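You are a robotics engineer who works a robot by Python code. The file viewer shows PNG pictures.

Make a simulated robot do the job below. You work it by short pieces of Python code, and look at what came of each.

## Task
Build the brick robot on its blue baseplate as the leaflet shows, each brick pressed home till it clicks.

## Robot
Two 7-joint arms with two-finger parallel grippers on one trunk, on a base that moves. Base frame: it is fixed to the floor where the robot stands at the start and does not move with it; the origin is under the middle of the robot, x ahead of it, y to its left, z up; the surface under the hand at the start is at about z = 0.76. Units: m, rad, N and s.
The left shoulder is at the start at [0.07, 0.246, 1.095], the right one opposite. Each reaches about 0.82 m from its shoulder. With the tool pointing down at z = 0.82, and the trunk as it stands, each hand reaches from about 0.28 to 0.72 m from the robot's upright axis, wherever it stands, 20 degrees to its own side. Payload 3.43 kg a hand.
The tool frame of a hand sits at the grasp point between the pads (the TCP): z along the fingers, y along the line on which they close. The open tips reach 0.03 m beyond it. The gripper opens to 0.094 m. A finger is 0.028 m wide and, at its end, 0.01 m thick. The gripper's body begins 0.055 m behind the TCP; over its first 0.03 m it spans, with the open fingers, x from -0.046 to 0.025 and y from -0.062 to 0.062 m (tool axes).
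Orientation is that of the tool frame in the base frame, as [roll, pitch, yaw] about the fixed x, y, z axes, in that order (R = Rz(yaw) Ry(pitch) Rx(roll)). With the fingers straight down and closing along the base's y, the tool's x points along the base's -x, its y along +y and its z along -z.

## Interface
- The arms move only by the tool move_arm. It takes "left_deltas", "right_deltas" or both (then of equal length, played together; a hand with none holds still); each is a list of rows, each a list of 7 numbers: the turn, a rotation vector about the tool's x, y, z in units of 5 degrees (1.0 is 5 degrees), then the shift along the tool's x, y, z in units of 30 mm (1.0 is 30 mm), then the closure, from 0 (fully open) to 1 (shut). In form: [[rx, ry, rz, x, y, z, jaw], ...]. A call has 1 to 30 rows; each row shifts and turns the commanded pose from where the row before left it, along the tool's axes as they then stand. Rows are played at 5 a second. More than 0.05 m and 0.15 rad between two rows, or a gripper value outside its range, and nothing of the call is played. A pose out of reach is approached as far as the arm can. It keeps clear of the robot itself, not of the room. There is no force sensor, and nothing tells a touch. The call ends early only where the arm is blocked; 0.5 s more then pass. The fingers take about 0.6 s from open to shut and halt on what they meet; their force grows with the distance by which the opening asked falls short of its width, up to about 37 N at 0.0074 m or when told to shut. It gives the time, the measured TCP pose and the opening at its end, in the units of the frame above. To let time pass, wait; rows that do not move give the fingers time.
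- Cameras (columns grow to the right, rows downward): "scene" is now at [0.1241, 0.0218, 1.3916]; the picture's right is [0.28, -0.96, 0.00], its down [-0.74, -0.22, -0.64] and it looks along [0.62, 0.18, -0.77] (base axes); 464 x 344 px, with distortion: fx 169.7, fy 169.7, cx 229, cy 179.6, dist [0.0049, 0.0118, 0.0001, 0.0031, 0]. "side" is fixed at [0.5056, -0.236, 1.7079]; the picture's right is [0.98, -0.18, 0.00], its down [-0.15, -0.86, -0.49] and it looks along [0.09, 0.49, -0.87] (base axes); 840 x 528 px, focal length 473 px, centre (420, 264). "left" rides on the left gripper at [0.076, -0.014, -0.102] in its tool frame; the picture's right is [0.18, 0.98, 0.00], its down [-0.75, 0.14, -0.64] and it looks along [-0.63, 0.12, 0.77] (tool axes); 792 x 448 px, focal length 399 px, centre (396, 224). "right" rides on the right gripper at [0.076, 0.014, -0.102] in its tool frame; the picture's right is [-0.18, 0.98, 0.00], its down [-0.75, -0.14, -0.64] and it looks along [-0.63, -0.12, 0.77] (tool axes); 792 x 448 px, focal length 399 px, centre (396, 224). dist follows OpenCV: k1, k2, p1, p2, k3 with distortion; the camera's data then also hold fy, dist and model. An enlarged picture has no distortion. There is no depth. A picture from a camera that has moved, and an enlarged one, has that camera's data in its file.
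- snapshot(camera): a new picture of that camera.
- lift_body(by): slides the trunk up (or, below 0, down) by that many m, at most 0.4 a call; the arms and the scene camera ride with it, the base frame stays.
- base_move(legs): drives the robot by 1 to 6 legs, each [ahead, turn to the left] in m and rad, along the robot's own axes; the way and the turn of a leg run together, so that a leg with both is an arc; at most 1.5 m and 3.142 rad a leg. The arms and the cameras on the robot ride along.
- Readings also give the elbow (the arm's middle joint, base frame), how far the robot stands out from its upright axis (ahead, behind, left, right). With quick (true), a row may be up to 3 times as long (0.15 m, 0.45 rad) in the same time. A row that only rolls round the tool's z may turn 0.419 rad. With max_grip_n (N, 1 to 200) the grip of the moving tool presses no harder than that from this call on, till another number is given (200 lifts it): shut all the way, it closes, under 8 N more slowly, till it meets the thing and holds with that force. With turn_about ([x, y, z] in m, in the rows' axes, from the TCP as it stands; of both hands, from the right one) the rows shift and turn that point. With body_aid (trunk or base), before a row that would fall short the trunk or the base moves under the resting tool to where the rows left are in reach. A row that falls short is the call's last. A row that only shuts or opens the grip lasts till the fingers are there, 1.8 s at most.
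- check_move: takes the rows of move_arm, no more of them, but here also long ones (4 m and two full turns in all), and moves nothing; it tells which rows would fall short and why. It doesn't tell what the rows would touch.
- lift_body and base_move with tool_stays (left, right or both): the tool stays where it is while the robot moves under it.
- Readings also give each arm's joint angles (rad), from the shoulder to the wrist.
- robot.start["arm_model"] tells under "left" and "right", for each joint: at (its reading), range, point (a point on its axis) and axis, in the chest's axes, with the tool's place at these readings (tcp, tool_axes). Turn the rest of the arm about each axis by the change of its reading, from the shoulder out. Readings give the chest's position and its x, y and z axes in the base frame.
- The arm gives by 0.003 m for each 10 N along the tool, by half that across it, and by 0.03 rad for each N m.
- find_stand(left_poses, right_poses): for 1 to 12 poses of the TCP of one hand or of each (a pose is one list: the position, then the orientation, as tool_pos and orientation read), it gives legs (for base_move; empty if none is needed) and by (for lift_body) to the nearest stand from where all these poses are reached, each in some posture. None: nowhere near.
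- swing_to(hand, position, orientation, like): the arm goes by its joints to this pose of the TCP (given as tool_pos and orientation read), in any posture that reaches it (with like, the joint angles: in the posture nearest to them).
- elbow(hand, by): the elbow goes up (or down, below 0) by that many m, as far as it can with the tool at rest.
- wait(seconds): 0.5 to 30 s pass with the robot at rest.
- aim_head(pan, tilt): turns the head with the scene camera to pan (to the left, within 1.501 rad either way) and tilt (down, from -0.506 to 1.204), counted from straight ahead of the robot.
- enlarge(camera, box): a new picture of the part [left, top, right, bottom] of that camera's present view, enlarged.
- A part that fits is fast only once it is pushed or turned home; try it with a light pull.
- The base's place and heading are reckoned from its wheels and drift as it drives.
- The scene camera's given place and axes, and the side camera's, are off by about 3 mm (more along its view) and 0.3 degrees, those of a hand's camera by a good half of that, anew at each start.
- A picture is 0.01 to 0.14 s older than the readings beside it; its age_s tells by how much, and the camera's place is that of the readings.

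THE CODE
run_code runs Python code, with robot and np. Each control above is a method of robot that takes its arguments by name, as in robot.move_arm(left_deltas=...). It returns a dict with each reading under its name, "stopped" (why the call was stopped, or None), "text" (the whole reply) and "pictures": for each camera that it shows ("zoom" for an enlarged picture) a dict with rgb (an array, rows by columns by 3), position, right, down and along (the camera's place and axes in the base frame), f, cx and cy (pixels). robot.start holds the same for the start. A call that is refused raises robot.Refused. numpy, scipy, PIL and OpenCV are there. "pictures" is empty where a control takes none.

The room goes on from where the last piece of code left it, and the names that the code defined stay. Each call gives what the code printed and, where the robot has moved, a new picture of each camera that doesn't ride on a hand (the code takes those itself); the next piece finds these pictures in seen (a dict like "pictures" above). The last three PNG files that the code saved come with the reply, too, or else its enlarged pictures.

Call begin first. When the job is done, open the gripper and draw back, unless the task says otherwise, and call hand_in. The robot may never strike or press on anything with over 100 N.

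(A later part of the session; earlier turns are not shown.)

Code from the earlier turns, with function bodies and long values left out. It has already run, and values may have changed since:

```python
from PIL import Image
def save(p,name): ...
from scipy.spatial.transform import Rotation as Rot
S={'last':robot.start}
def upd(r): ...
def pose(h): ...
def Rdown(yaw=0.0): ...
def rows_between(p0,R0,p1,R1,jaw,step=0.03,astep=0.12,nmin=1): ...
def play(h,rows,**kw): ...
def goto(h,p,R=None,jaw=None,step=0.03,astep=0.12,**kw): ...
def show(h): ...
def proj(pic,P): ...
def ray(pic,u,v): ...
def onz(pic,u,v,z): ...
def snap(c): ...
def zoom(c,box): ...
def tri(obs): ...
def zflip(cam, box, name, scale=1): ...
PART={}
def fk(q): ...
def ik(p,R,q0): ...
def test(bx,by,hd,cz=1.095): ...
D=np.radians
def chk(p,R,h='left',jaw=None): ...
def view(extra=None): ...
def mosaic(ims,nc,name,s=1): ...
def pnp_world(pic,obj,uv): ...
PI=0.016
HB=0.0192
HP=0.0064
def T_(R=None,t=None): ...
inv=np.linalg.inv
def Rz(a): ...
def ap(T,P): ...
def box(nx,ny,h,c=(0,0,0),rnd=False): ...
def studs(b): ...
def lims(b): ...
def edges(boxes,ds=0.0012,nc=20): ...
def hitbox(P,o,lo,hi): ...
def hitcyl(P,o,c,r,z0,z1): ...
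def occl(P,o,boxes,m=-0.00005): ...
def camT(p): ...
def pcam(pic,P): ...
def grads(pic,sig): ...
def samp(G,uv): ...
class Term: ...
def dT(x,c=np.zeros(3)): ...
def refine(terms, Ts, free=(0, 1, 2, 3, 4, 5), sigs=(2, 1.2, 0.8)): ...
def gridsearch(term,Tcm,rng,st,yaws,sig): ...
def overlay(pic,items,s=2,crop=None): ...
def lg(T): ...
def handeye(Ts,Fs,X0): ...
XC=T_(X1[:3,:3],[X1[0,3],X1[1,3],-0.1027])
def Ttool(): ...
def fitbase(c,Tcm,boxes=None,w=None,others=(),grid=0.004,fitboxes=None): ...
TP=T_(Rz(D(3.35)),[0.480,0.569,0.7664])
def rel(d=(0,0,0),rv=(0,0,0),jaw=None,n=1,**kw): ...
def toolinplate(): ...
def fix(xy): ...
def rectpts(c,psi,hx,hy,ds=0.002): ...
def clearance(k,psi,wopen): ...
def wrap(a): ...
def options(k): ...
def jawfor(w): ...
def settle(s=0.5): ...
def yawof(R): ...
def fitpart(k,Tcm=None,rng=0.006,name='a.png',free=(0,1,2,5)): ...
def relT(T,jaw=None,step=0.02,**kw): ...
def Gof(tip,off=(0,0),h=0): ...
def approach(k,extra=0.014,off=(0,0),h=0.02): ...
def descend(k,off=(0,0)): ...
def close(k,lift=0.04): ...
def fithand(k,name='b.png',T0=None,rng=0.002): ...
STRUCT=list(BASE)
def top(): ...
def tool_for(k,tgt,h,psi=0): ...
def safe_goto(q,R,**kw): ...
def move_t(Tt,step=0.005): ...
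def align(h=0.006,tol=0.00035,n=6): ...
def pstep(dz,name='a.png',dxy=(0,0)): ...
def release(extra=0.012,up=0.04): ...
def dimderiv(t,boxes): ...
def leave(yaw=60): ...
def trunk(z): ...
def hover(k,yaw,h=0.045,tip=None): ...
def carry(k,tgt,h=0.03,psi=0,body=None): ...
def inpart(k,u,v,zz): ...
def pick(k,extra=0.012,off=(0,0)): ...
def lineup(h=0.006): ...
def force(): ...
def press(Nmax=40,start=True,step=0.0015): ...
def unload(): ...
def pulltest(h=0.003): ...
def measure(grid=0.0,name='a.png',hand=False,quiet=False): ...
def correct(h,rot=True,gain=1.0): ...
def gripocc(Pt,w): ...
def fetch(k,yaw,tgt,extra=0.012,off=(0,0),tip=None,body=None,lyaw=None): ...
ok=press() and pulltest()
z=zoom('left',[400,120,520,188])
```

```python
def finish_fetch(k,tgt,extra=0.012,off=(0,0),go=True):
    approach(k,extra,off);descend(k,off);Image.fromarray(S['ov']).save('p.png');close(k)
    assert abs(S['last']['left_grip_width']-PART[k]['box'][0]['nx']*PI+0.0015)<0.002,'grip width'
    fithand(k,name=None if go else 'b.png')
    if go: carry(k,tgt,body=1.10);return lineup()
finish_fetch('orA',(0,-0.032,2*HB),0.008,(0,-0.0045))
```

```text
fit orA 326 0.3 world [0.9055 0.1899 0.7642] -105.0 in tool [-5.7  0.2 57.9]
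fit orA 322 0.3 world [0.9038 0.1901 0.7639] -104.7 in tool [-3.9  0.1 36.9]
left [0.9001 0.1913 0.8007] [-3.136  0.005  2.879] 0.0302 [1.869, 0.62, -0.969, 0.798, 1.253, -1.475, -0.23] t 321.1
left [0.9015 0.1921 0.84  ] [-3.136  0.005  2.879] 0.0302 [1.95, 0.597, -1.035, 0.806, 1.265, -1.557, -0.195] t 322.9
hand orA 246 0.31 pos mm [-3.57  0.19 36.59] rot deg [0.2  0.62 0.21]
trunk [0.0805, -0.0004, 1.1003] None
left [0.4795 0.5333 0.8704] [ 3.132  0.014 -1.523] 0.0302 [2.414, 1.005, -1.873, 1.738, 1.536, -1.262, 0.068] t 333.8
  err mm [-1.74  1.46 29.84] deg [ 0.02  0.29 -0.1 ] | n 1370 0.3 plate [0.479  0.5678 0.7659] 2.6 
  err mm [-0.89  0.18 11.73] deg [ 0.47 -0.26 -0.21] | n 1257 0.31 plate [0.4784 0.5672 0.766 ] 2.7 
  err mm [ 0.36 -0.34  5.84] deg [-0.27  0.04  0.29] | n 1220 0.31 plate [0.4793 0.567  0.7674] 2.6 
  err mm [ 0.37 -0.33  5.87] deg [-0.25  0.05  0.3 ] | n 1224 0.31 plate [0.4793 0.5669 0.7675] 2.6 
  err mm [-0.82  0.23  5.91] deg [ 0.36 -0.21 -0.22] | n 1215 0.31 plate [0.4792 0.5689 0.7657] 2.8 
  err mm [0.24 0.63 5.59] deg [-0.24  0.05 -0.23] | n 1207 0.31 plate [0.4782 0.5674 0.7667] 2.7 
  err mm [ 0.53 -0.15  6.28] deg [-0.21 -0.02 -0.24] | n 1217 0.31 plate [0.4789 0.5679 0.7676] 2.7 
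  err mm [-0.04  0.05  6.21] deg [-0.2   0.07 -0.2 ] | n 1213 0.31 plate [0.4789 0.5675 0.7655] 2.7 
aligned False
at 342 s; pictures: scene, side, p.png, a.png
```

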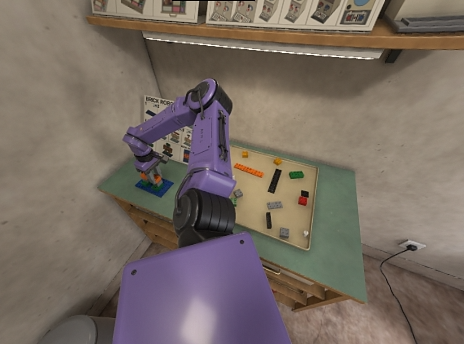

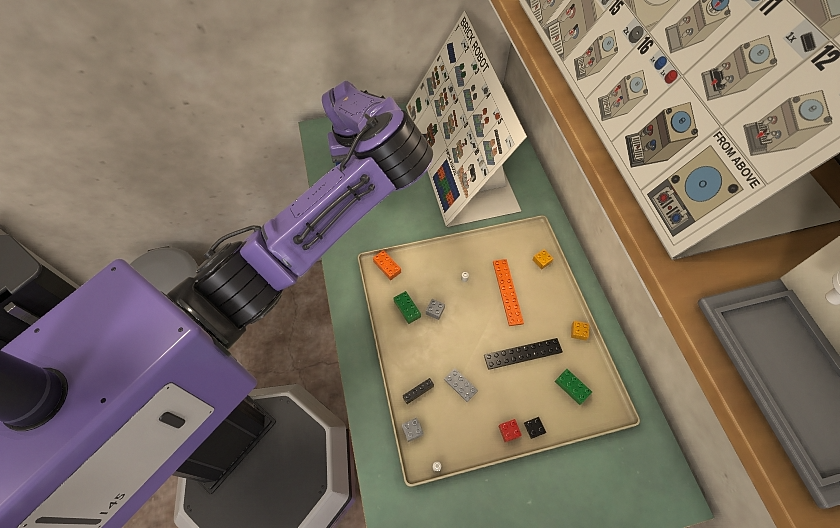

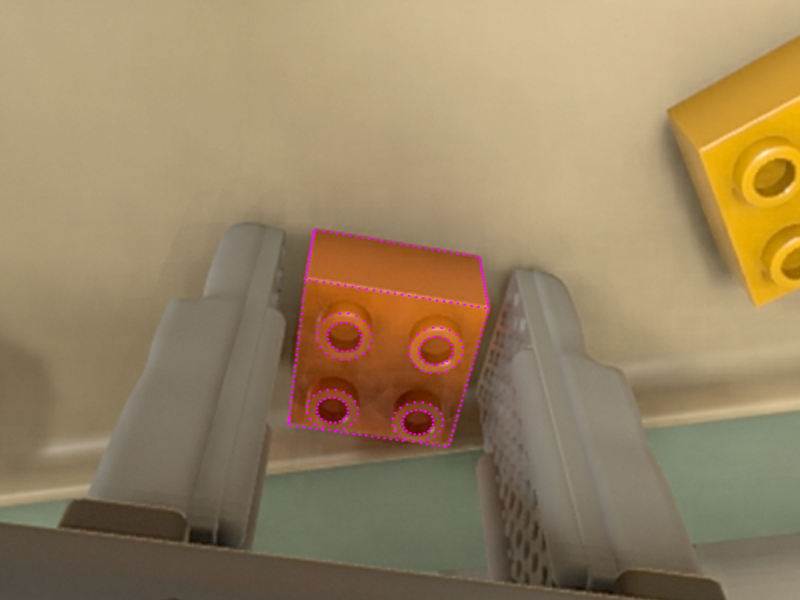

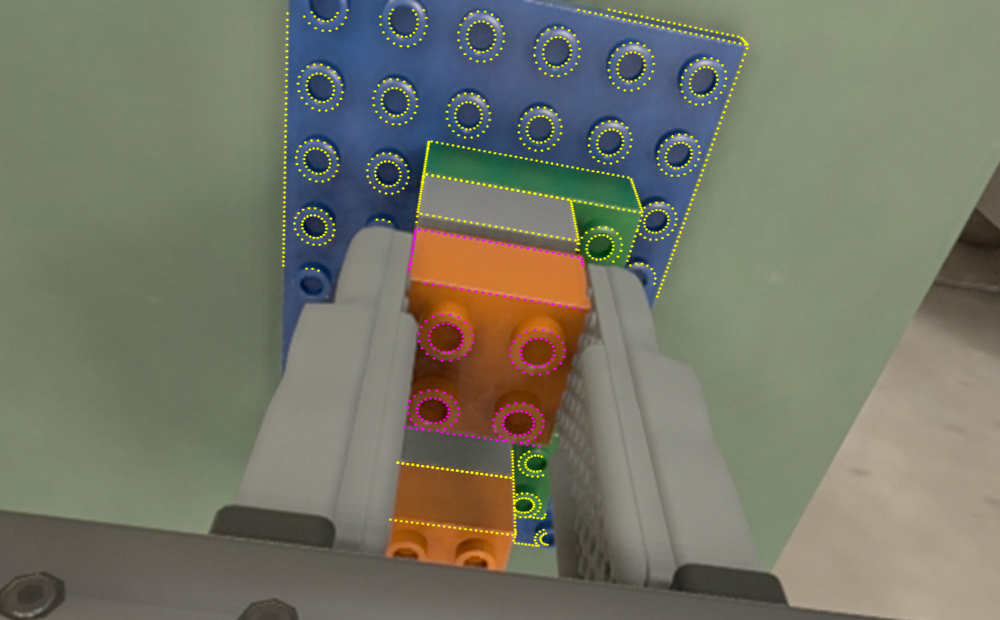

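```python
ok=press() and pulltest()
if ok:
    release();leave(50);hover('bkP',4,tip=0.0005);fitpart('bkP',rng=0.005)
    c=view();t=Term(c,PART['bkP']['box'],PART['bkP']['Tcm'],0.075);Image.fromarray(overlay(c,[(t.uv(PART['bkP']['Tcm']),(255,0,255))],2,(150,0,650,310))).save('a.png')
```

```text
cmd 4.7 err [-0.1  -0.34  4.69] [-0.75  0.89  0.1 ] slip [-0.32 -0.44  0.25] ~N -1 z 0.8461 
  cmd 3.2 err [-0.35 -0.33  3.96] [-0.77  0.89  0.02] slip [-0.3  -0.49  0.32] ~N 1 z 0.8447 
  cmd 1.7 err [-0.33 -0.3   3.57] [-0.57  0.84  0.06] slip [-0.29 -0.42  0.24] ~N 5 z 0.8444 
  cmd 0.2 err [-0.44 -0.2   3.3 ] [-0.58  0.86  0.12] slip [-0.36 -0.36  0.16] ~N 10 z 0.8442 
  cmd -1.3 err [-0.36 -0.39  3.26] [-0.5   0.63 -0.04] slip [-0.26 -0.44  0.3 ] ~N 14 z 0.8442 
  cmd -2.8 err [-0.33 -0.37  2.79] [-0.74  0.86  0.02] slip [-0.28 -0.32  0.16] ~N 18 z 0.8437 
  cmd -4.3 err [-0.33  0.27  1.11] [-0.6   0.57 -0.19] slip [-0.26  0.01 -0.08] ~N 18 z 0.8401 
CLICK
  cmd -5.3 err [-0.28  0.45 -0.24] [-0.19  0.41 -0.05] slip [-0.27  0.27 -0.37] ~N 18 z 0.8417 
  cmd 1.1 err [-0.27  0.52 -0.32] [-0.36  0.63  0.05] slip [-0.31  0.25 -0.35] ~N -4 z 0.8409 
  cmd 2.6 err [-0.27  0.51 -0.36] [-0.33  0.63  0.  ] slip [-0.31  0.28 -0.41] ~N -9 z 0.8427 
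pull: hand rose 1.0, brick against structure -0.12 FAST
  cmd 1.1 err [-0.16  0.47 -0.28] [-0.29  0.45 -0.17] slip [-0.2   0.24 -0.31] ~N -4 z 0.842 
  cmd -0.4 err [-0.24  0.46 -0.26] [-0.31  0.66  0.04] slip [-0.29  0.23 -0.31] ~N 1 z 0.8402 
left [0.4811 0.5301 0.8812] [ 3.133  0.006 -1.523] 0.0444 [2.431, 0.981, -1.895, 1.744, 1.522, -1.283, 0.087] t 358.4
left [0.7678 0.0536 0.8392] [-3.137e+00  3.000e-03 -3.068e+00] 0.0745 [1.988, -0.021, -0.951, 1.648, 1.442, -1.154, -0.154] t 368.0
fit bkP 895 0.38 world [0.775  0.053  0.7642] -86.0 in tool [-6.9 -0.8 75. ]
at 368 s; pictures: scene, side, a.png
```

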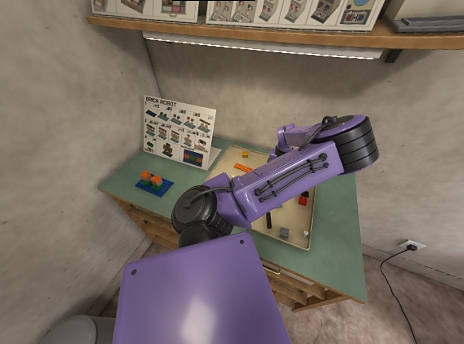

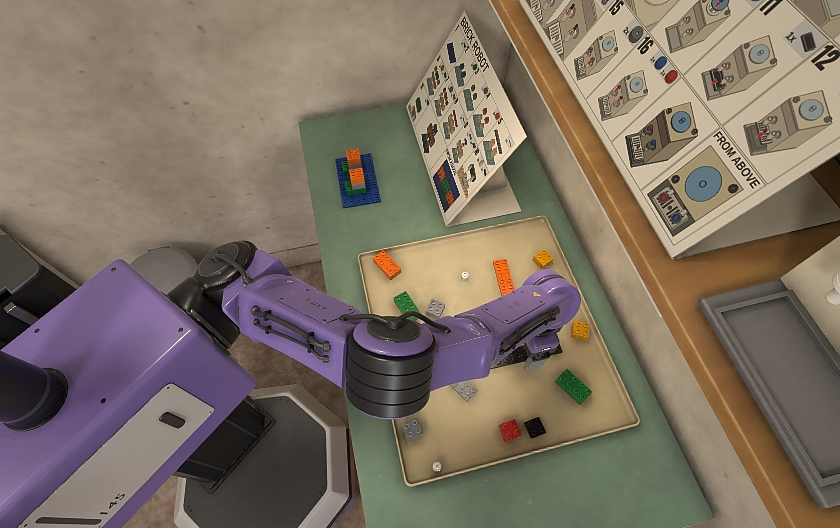

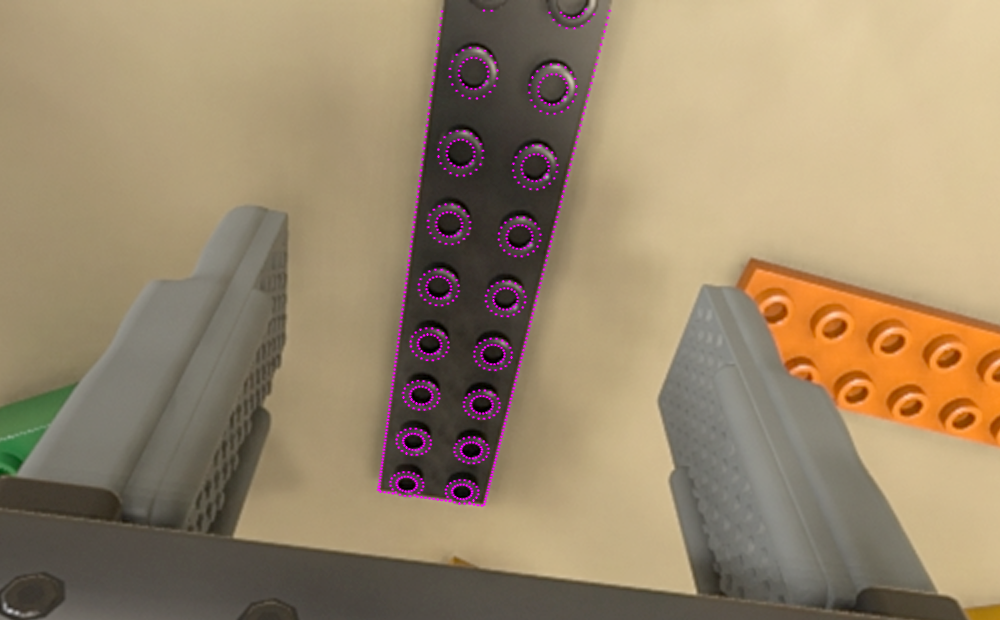

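```python
finish_fetch('bkP',None,0.012,go=False)
```

```text
fit bkP 817 0.37 world [0.7751 0.0542 0.7636] -86.0 in tool [ 0.3  0.3 50.7]
fit bkP 694 0.35 world [0.7745 0.0534 0.7652] -85.9 in tool [ 0.  -0.1 30.7]
left [0.7746 0.0535 0.7959] [-3.141e+00 -2.000e-03 -3.072e+00] 0.0304 [1.881, 0.028, -0.909, 1.566, 1.475, -1.101, -0.171] t 372.6
left [0.7758 0.0536 0.8357] [-3.141e+00 -2.000e-03 -3.072e+00] 0.0304 [1.957, -0.007, -0.956, 1.602, 1.449, -1.169, -0.133] t 374.4
hand bkP 657 0.4 pos mm [-0.52  0.2  31.23] rot deg [ 0.73 -0.88  0.14]
at 374 s; pictures: scene, side, a.png, p.png, b.png
```

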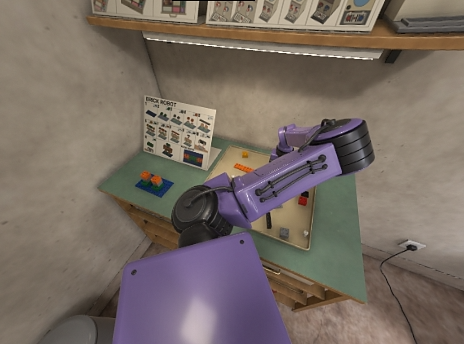

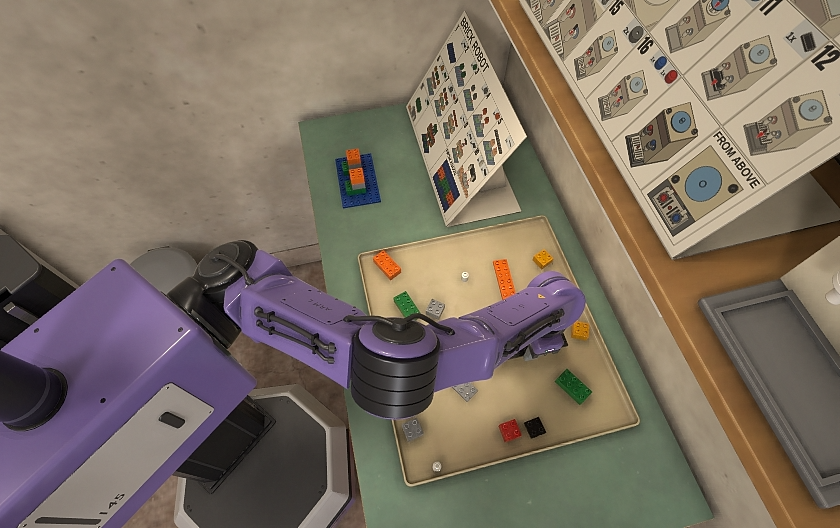

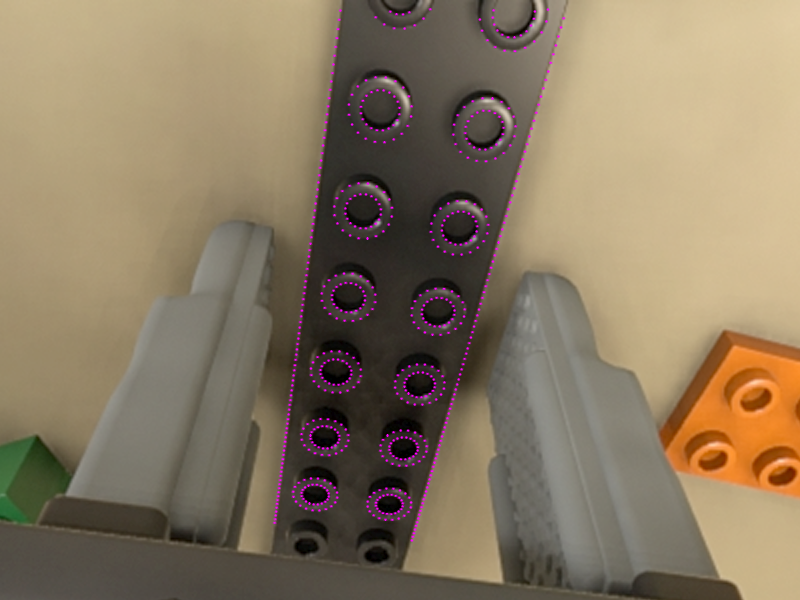

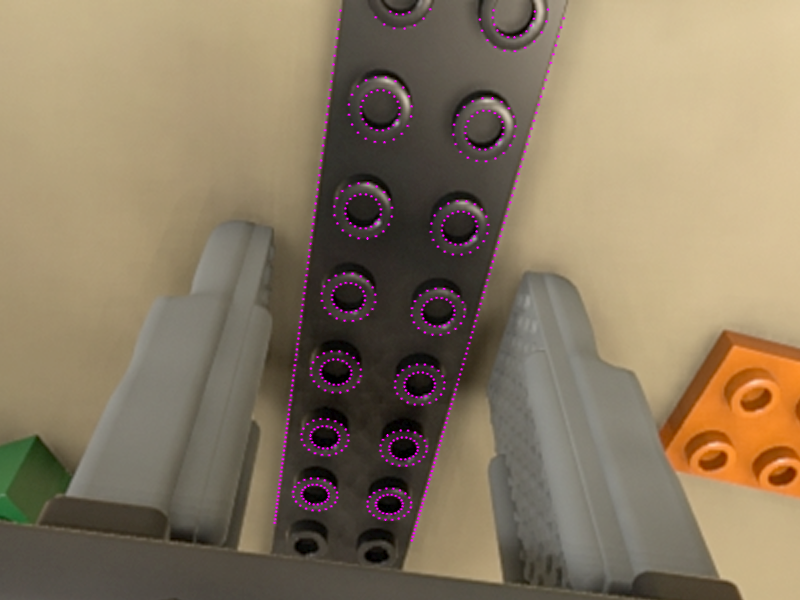

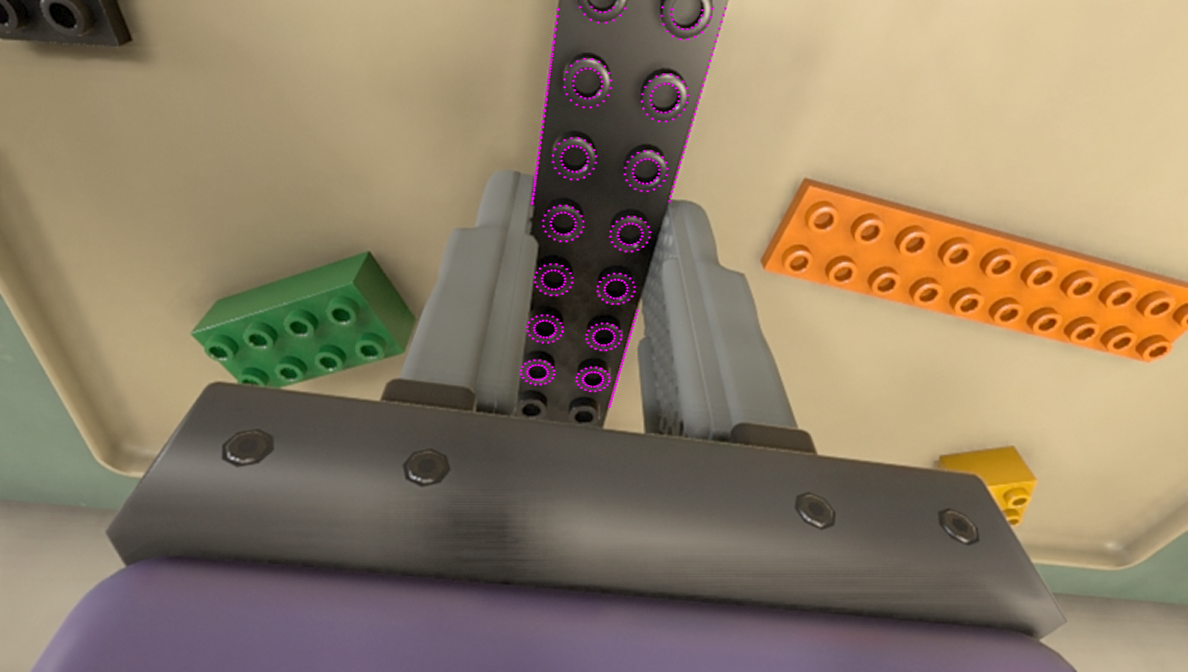

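```python
def fithand_long(k):
    p=PART[k];zs=[zoom('left',[270,0,540,152]),zoom('left',[260,135,530,287])];H=p['H']
    for it in range(2):
        ts=[Term(z,p['box'],H,0.032) for z in zs];M,sc=refine(ts,[H,H],sigs=(2.5,1.5));H=H@M
    E=lg(XC@H@Gof(0,h=-0.03));print('hand',round(sc,2),np.round(E[:3]*1000,2),np.round(np.degrees(E[3:]),2));p['H']=H
    Image.fromarray(np.vstack([overlay(z,[(t.uv(H),(255,0,255))],1) for z,t in zip(zs,ts)])).save('b.png')
fithand_long('bkP')
carry('bkP',(0,0,3*HB),body=1.10);fithand_long('bkP');measure(0.004)
```

```text
hand 0.41 [-0.16  0.19 30.59] [ 0.46 -0.41  0.09]
left [0.4777 0.569  0.884 ] [ 3.131 -0.01  -1.513] 0.0304 [2.433, 1.112, -1.974, 1.567, 1.593, -1.421, 0.171] t 383.1
hand 0.42 [-0.07  0.21 30.5 ] [ 0.53 -0.38  0.06]
  err mm [-0.76  0.55 29.7 ] deg [-0.51  0.09  0.6 ] | n 522 0.29 plate [0.478  0.5684 0.7664] 2.6
at 383 s; pictures: scene, side, b.png, a.png
```

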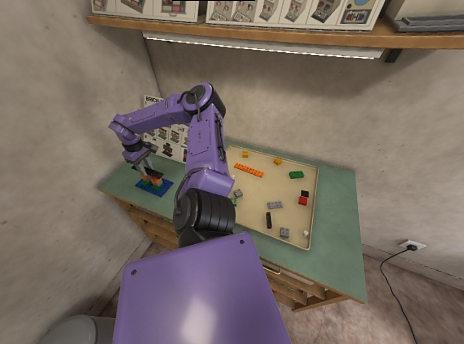

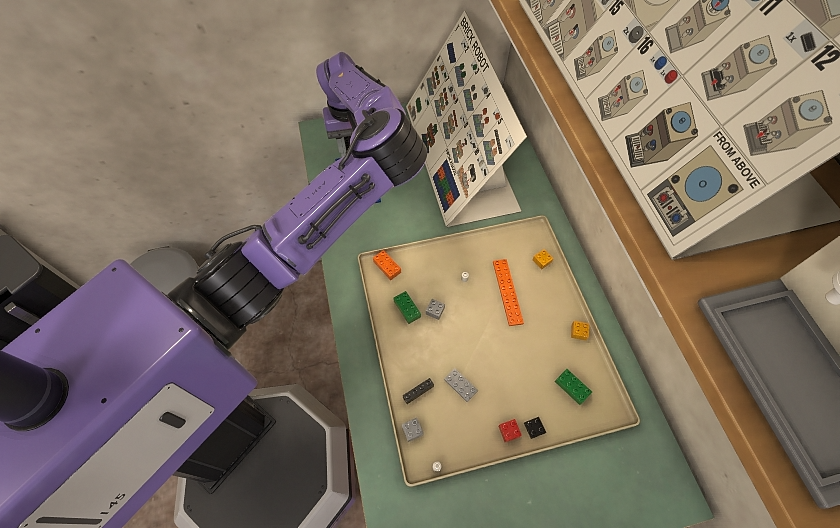

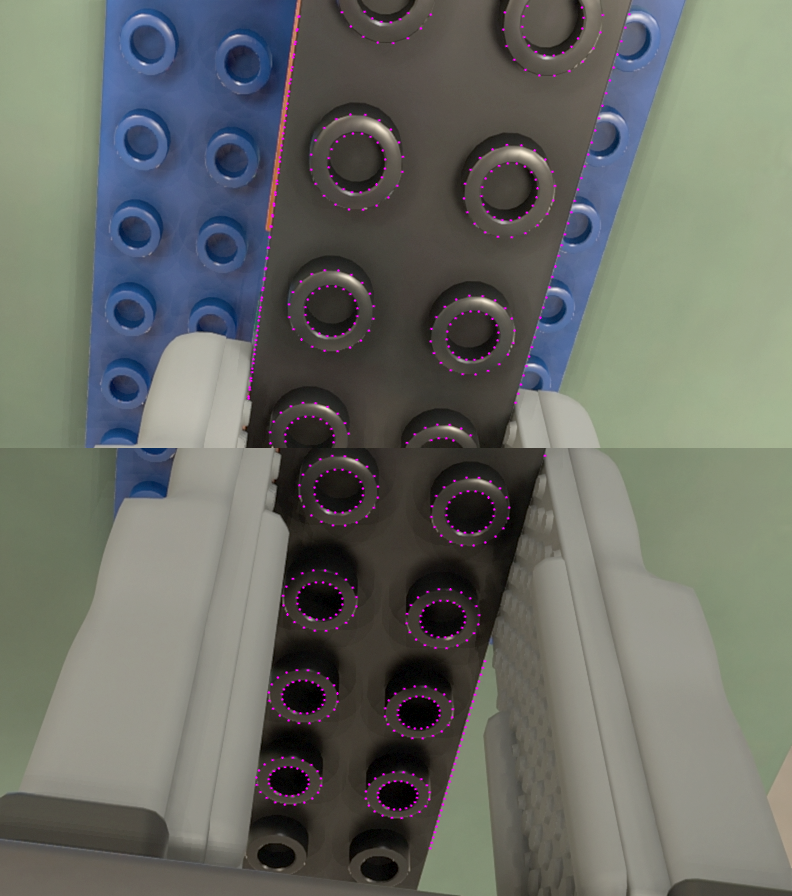

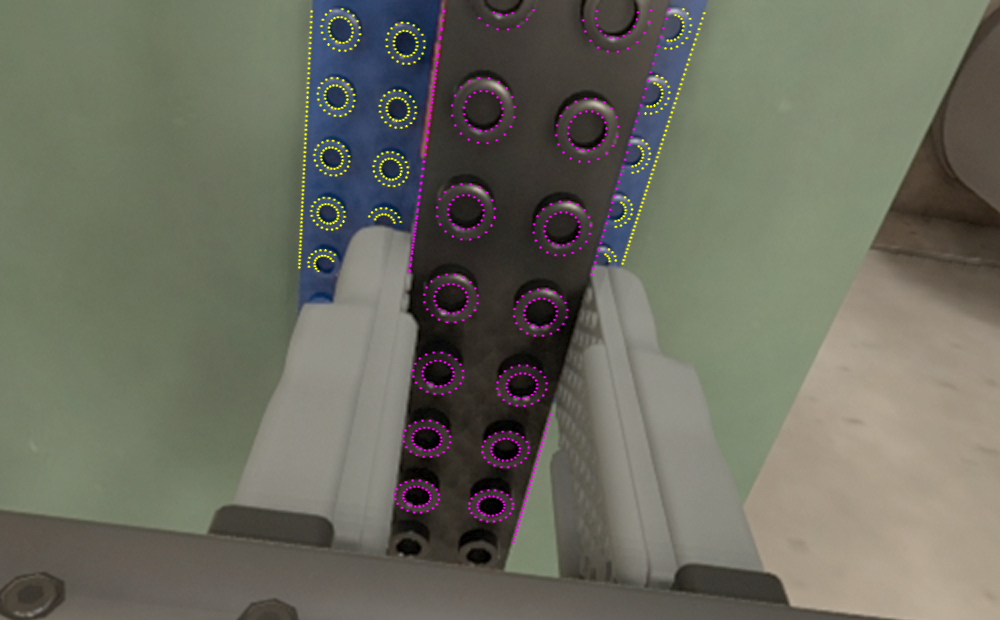

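```python
def _measure(grid=0.0,name='a.png',hand=False,quiet=False):
    global TP
    k=S['k'];p=PART[k];c=view();w=S.get('w') or p['box'][0]['nx']*PI;z=zoom('left',[250,0,560,175]);z2=zoom('left',[250,115,560,290])
    Tcm=inv(Ttool()@XC)@TP if S['F'] is None else S['F']
    H=p['H']
    if hand:
        H=S.get('Hm',H) if S.get('Hk')==k else H;S['Hk']=k
        ts=[Term(q,p['box'],H,w) for q in ((z,z2) if p['box'][0]['ny']>2 else (z2,))];ts=[t for t in ts if len(t.P)>10]
        M,sc=refine(ts,[H]*len(ts),free=(0,1,2) if p['box'][0]['rnd'] else (0,1,2,3,4,5),sigs=(2.5,1.5));H=H@M
    F,sc,t=fitbase(c,Tcm,STRUCT,w,[(p['box'],H)],grid)
    ts=[Term(q,STRUCT,F,w,[(p['box'],H)]) for q in (z,z2)];ts=[t_ for t_ in ts if len(t_.P)>10]
    M,sc=refine(ts,[F]*len(ts),sigs=(2,1.3));F=F@M
    S['F']=F;S['Hm']=H;TPn=Ttool()@XC@F;TP=T_(Rz(np.arctan2(TPn[1,0],TPn[0,0])),[TPn[0,3],TPn[1,3],0.7662])
    E=lg(inv(S['tgt'])@inv(F)@H);S['E']=E
    if not quiet: print('  err mm',np.round(E[:3]*1000,2),'deg',np.round(np.degrees(E[3:]),2),'| n',len(t.P),round(sc,2),'plate',np.round(TPn[:3,3],4),np.round(Rot.from_matrix(TPn[:3,:3]).as_euler('xyz',degrees=True),1))
    if name:
        th=Term(c,p['box'],H,w)
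        Image.fromarray(overlay(c,[(t.uv(F),(255,255,0)),(th.uv(H),(255,0,255))],2,(150,0,650,310))).save(name)
    return E
def align(h=0.006,tol=0.00038,n=8):
    for i in range(n+1):
        E=S['E']
        if np.abs(E[:2]).max()<tol and abs(E[2]-h)<0.0012 and np.abs(E[3:5]).max()<D(0.55) and abs(E[5])<D(0.35): return True
        if i==n: return False
        correct(h,rot=(np.abs(E[3:5]).max()>D(0.5) or abs(E[5])>D(0.3)),gain=1.0 if i<2 else 0.75);measure()
measure();correct(0.012);measure();print(align())
```

```text
err mm [-0.74  0.19 29.8 ] deg [-0.31  0.11  0.57] | n 522 0.36 plate [0.478  0.5684 0.7663] [ 0.1 -0.   2.7]
  err mm [ 0.13  0.69 12.49] deg [ 0.23 -0.31  0.04] | n 568 0.36 plate [0.4798 0.5685 0.7665] [0.2 0.  2.8]
  err mm [-0.25 -0.47  5.67] deg [ 0.2  -0.32  0.02] | n 586 0.36 plate [0.4792 0.5683 0.7654] [0.2 0.1 2.8]
  err mm [-0.26 -0.53  5.71] deg [ 0.25 -0.37  0.01] | n 585 0.37 plate [0.4793 0.5683 0.7655] [0.2 0.1 2.8]
  err mm [-0.51  0.41  6.53] deg [ 0.23 -0.31  0.02] | n 578 0.36 plate [0.4795 0.5669 0.7645] [0.2 0.  2.8]
  err mm [-0.45  0.43  6.35] deg [ 0.24 -0.34  0.02] | n 580 0.36 plate [0.4795 0.5669 0.7644] [0.2 0.1 2.8]
  err mm [0.39 0.22 5.89] deg [ 0.2  -0.41  0.01] | n 592 0.36 plate [0.4798 0.5666 0.7666] [0.2 0.3 2.8]
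  err mm [0.36 0.17 5.87] deg [ 0.24 -0.39  0.  ] | n 592 0.36 plate [0.4799 0.5666 0.7665] [0.2 0.2 2.8]
True
at 391 s; pictures: scene, side, a.png
```

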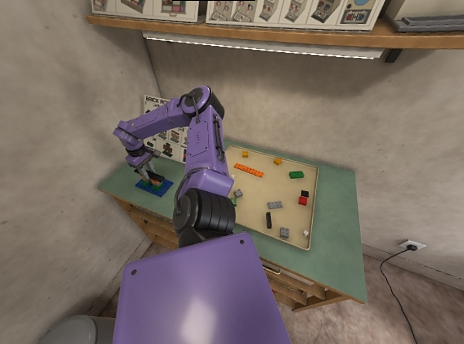

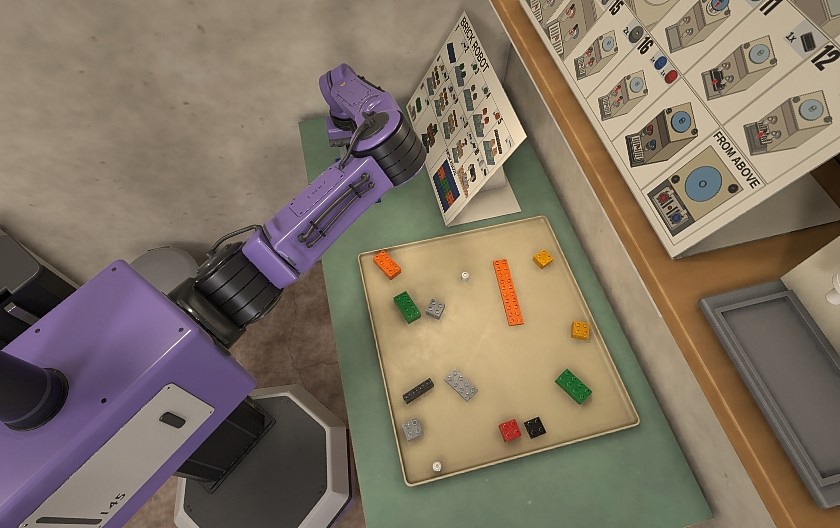

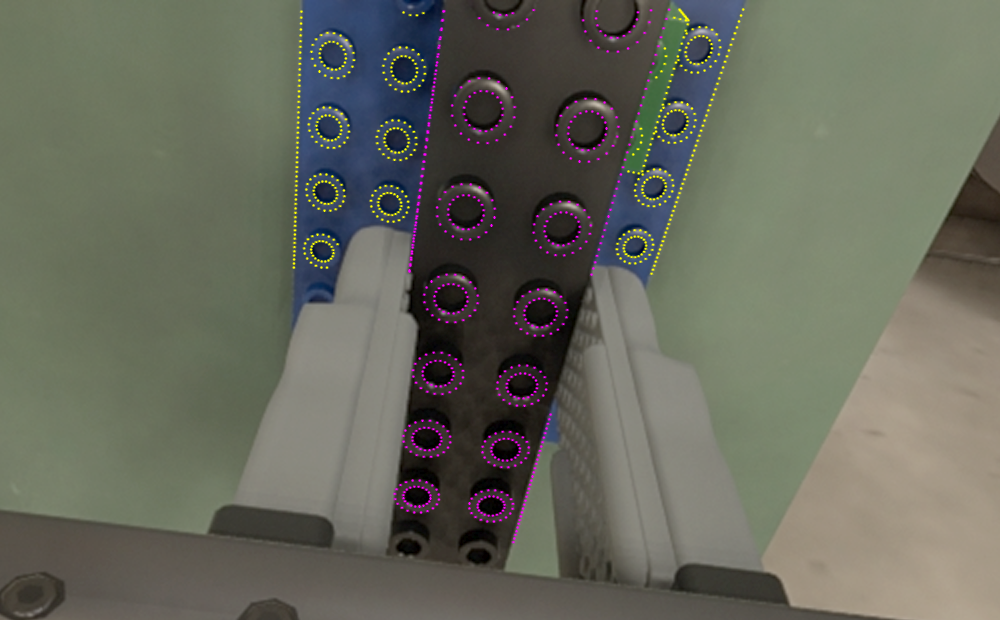

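```python
def headzoom(name='z.png',box=(120,150,185,200),s=2):
    z=zoom('scene',box);Image.fromarray((255*(z['rgb']/255.)**0.75).astype(np.uint8)).resize((464*s,348*s),Image.LANCZOS).save(name);return z
headzoom()
ok=press(45)
```

```text
cmd 4.4 err [0.45 0.19 4.81] [ 0.23 -0.45 -0.03] slip [ 0.04 -0.06  0.09] ~N 1 z 0.858 
  cmd 2.9 err [ 0.29 -0.16  4.09] [ 0.17 -0.47 -0.03] slip [ 0.04 -0.06  0.09] ~N 4 z 0.8578 
  cmd 1.4 err [ 0.25 -0.17  3.94] [ 0.25 -0.55 -0.05] slip [ 0.04 -0.05  0.07] ~N 8 z 0.8576 
  cmd -0.1 err [ 0.27 -0.15  3.92] [ 0.19 -0.55 -0.04] slip [ 0.04 -0.07  0.09] ~N 13 z 0.8575 
  cmd -1.6 err [ 0.28 -0.41  3.74] [ 0.41 -0.46 -0.07] slip [ 0.03 -0.05  0.08] ~N 18 z 0.8574 
  cmd -3.1 err [ 0.26 -0.36  3.53] [ 0.41 -0.5  -0.08] slip [ 0.03 -0.04  0.06] ~N 22 z 0.8577 
  cmd -4.6 err [ 0.21 -0.35  3.33] [ 0.32 -0.5  -0.15] slip [ 0.03 -0.04  0.07] ~N 26 z 0.8575 
  cmd -6.1 err [ 0.18 -0.26  3.09] [ 0.3  -0.42 -0.17] slip [ 0.03 -0.01  0.02] ~N 31 z 0.8573 
  cmd -7.6 err [ 0.38 -0.26  0.31] [ 0.18 -0.35 -0.18] slip [ 0.04 -0.05  0.08] ~N 26 z 0.8538 
CLICK
  cmd -8.6 err [ 0.38 -0.29  0.32] [ 0.15 -0.36 -0.17] slip [ 0.04 -0.06  0.1 ] ~N 30 z 0.8538
at 400 s; pictures: scene, side, z.png, a.png
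```

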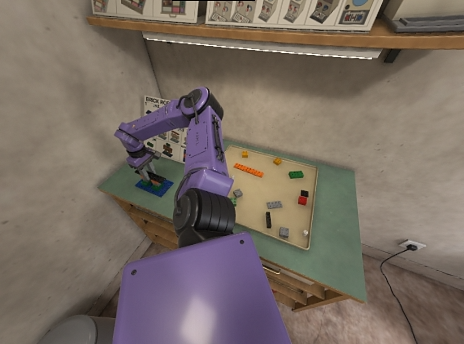

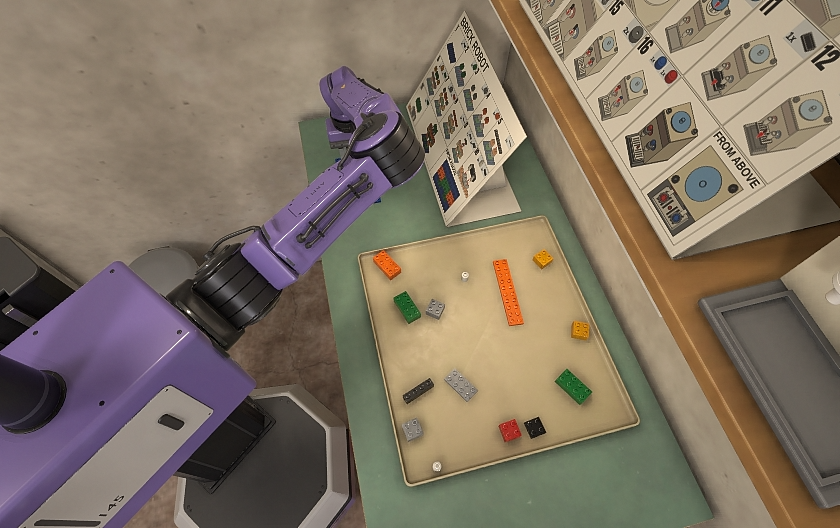

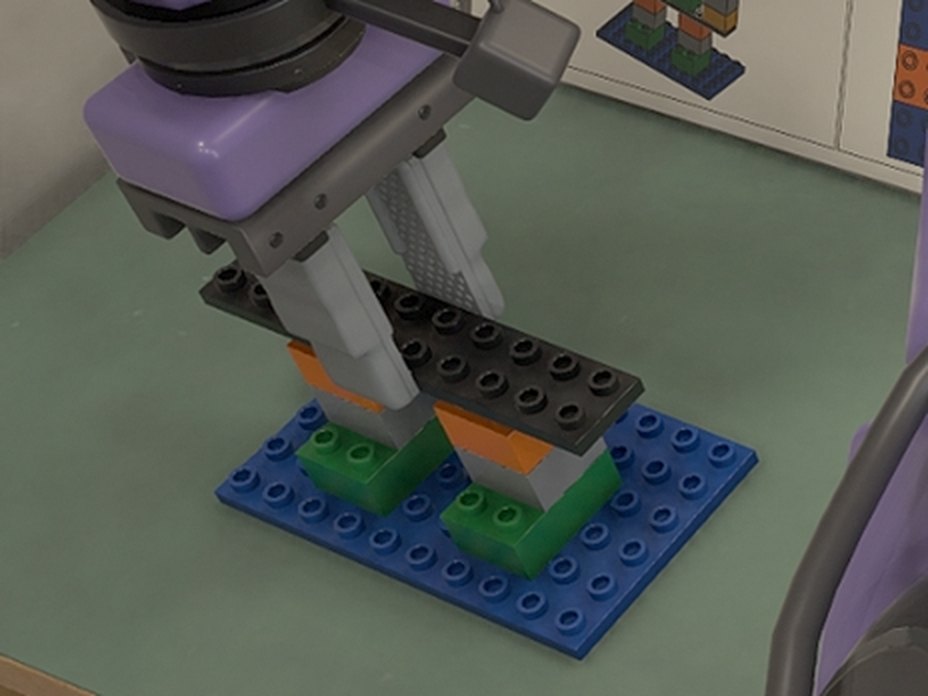

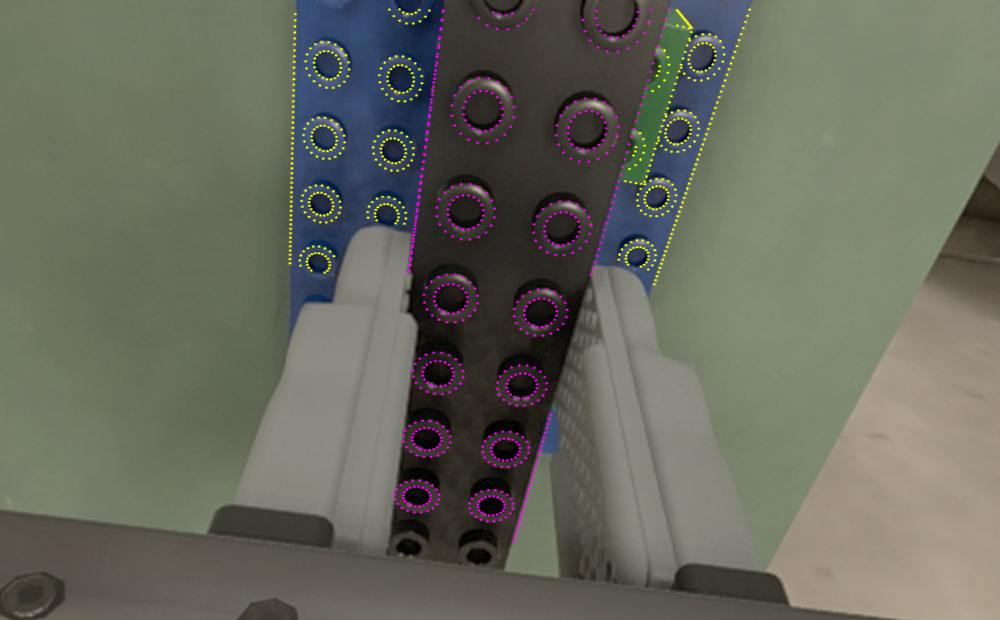

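```python
def inspect(name='z.png',box=(125,140,185,200)):
    z=zoom('scene',box);Tcm=inv(camT(z))@TP
    t=Term(z,STRUCT,Tcm,None);M,sc=gridsearch(t,Tcm,0.016,0.002,[0],1.5);Tcm=Tcm@M
    t=Term(z,STRUCT,Tcm,None);M,sc=refine([t],[Tcm],sigs=(1.5,1));Tcm=Tcm@M
    t=Term(z,STRUCT,Tcm,None,kinds=(1,2,3,4))
    a=overlay(z,[(t.uv(Tcm),(255,255,0))],2);b=overlay(z,[],2);Image.fromarray(np.hstack([a[:,100:-100],b[:,100:-100]])).save(name);print('inspect',round(sc,2))
if pulltest():
    release();leave(60);inspect()
```

```text
cmd 1.2 err [ 0.44 -0.32  0.35] [ 0.15 -0.31 -0.15] slip [ 0.04 -0.08  0.12] ~N -3 z 0.8541 
  cmd 2.7 err [ 0.45 -0.34  0.32] [ 0.21 -0.27 -0.14] slip [ 0.04 -0.07  0.11] ~N -8 z 0.8559 
pull: hand rose 2.1, brick against structure -0.00 FAST
  cmd 1.2 err [ 0.46 -0.35  0.34] [ 0.17 -0.31 -0.14] slip [ 0.04 -0.09  0.12] ~N -3 z 0.855 
  cmd -0.3 err [ 0.44 -0.28  0.33] [ 0.12 -0.32 -0.15] slip [ 0.04 -0.06  0.09] ~N 2 z 0.8536 
left [0.4802 0.5675 0.8929] [ 3.135e+00  1.000e-03 -1.523e+00] 0.0437 [2.402, 1.098, -1.969, 1.581, 1.614, -1.438, 0.161] t 410.3
inspect 0.34
at 415 s; pictures: scene, side, a.png, z.png
```

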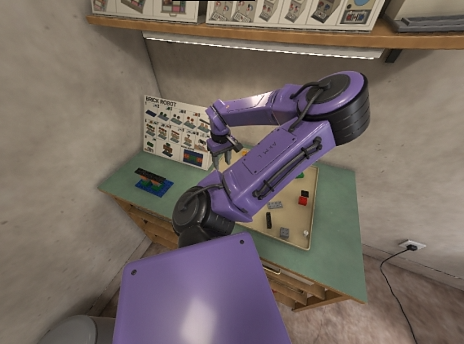

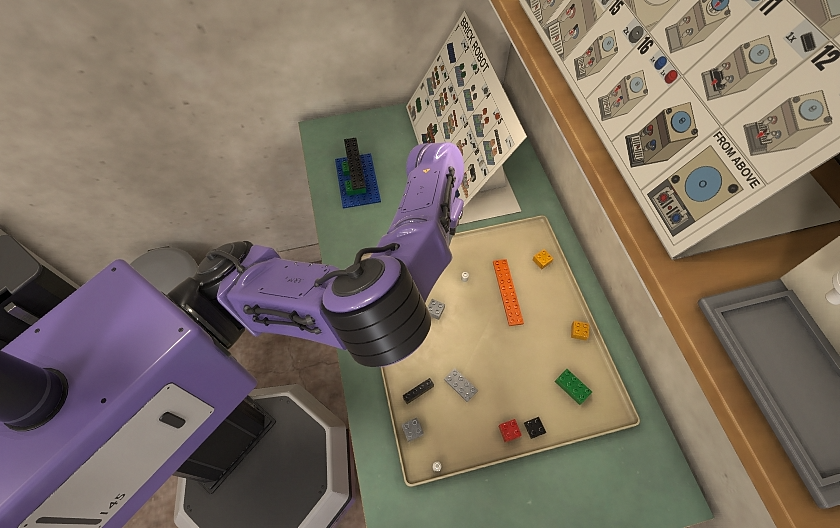

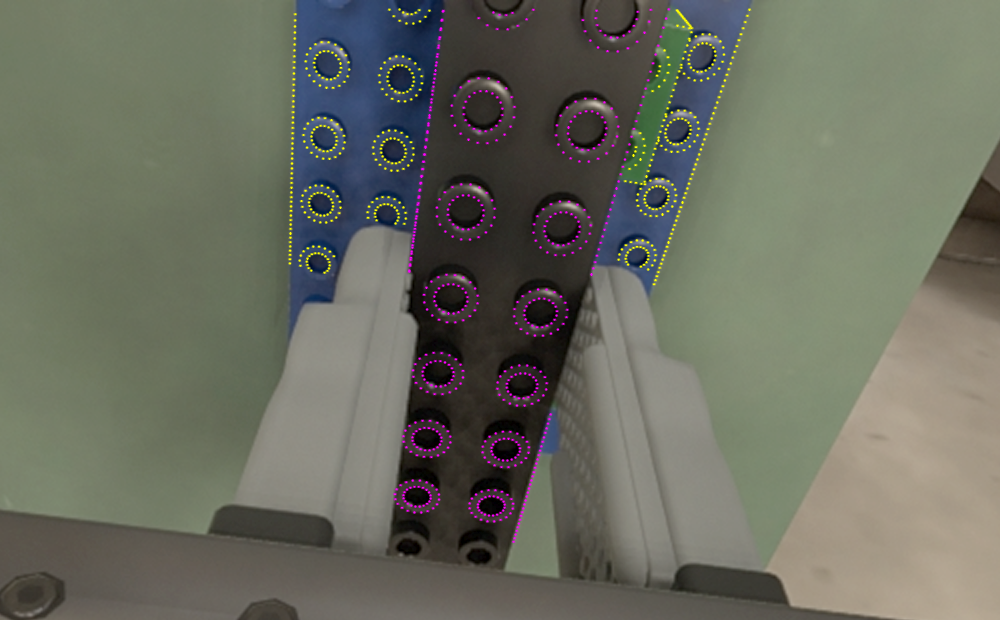

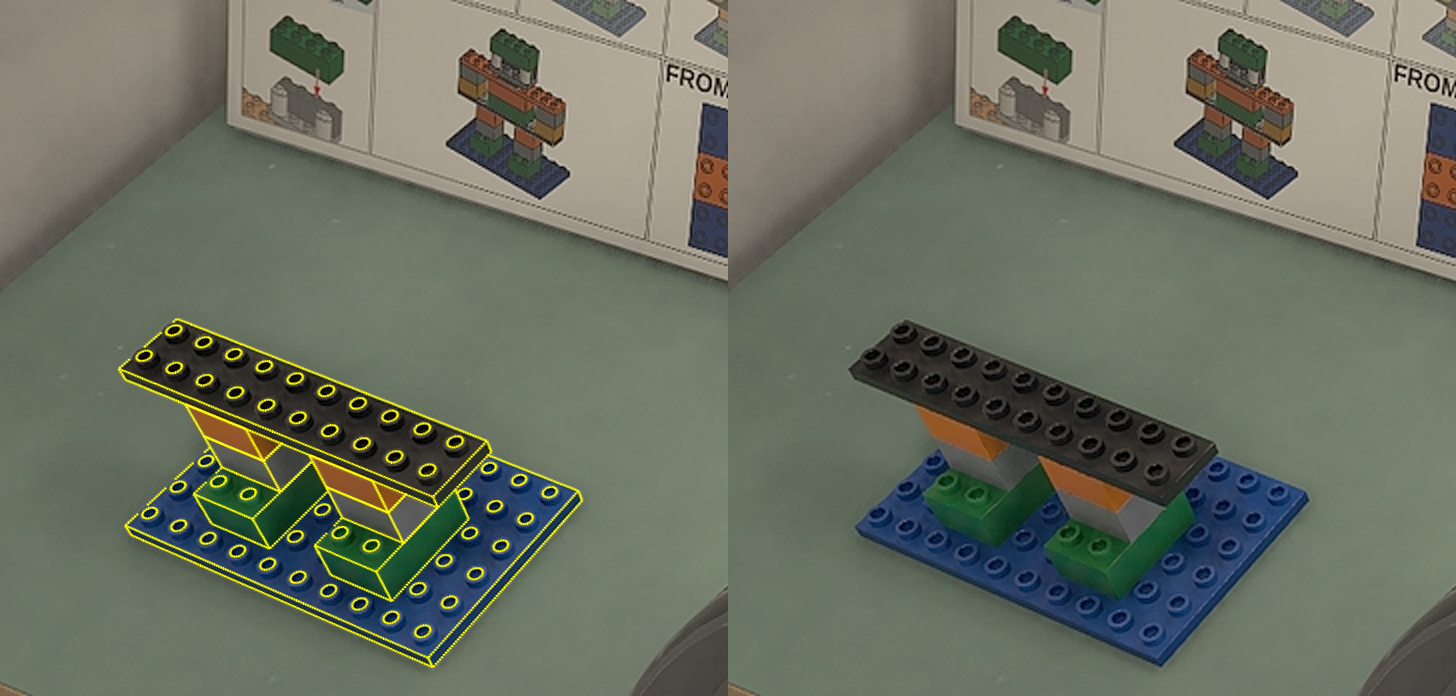

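```python
BIAS=np.array([0.0001,0.00015,0]);Z6=3*HB+HP
fetch('yeA',29,(0,0.064,Z6),body=1.03)
```

```text
trunk [0.0813, 0.0009, 1.0307] None
left [0.8711 0.2583 0.8439] [-3.135  0.    -2.643] 0.0746 [1.962, 0.6, -1.204, 0.972, 1.415, -1.555, 0.346] t 422.8
fit yeA 337 0.32 world [0.8767 0.2619 0.7626] -62.7 in tool [-6.7  1.  81.3]
fit yeA 326 0.31 world [0.8766 0.2625 0.7627] -62.7 in tool [ 0.2  0.1 56.6]
fit yeA 324 0.32 world [0.8768 0.2631 0.7639] -62.5 in tool [ 0.5 -0.8 36.1]
left [0.8769 0.2637 0.8002] [ 3.139  0.    -2.668] 0.0303 [1.862, 0.656, -1.121, 0.904, 1.403, -1.489, 0.312] t 427.5
left [0.8766 0.2632 0.8389] [ 3.139  0.    -2.668] 0.0304 [1.929, 0.632, -1.194, 0.915, 1.422, -1.567, 0.344] t 429.3
hand yeA 273 0.33 pos mm [ 0.94  0.33 36.53] rot deg [0.02 0.36 0.46]
trunk [0.0815, -0.0002, 1.0976] None
left [0.4764 0.6322 0.8957] [ 3.14   0.007 -1.517] 0.0304 [2.457, 1.335, -2.171, 1.257, 1.798, -1.632, 0.305] t 439.9
  err mm [ 0.53  0.08 29.46] deg [-0.07 -0.28 -0.28] | n 853 0.35 plate [0.4781 0.5675 0.7656] [0.1 0.4 2.9]
  err mm [-0.25  0.35 11.46] deg [0.07 0.18 0.11] | n 863 0.35 plate [0.4792 0.5684 0.7673] [0.2 0.3 2.9]
  err mm [ 0.32 -0.47  6.34] deg [0.08 0.18 0.11] | n 873 0.35 plate [0.4788 0.5674 0.7654] [0.2 0.3 2.9]
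  err mm [-0.01  0.48  6.14] deg [0.08 0.18 0.1 ] | n 857 0.35 plate [0.4783 0.5675 0.7659] [0.2 0.3 2.9]
  err mm [-0.05  0.47  6.17] deg [0.08 0.17 0.1 ] | n 857 0.34 plate [0.4783 0.5675 0.7659] [0.2 0.3 2.9]
  err mm [-0.03  0.48  6.19] deg [0.08 0.18 0.1 ] | n 857 0.35 plate [0.4783 0.5675 0.7659] [0.2 0.3 2.9]
  err mm [-0.46  0.64  5.06] deg [-1.24  0.1   0.1 ] | n 817 0.3 plate [0.4795 0.5674 0.7648] [1.5 0.4 2.9]
  err mm [ 0.01 -0.14  5.99] deg [-0.12  0.08  0.11] | n 864 0.3 plate [0.4797 0.5682 0.7645] [1.5 0.4 2.9]
aligned True
at 448 s; pictures: scene, side, p.png, a.png
```

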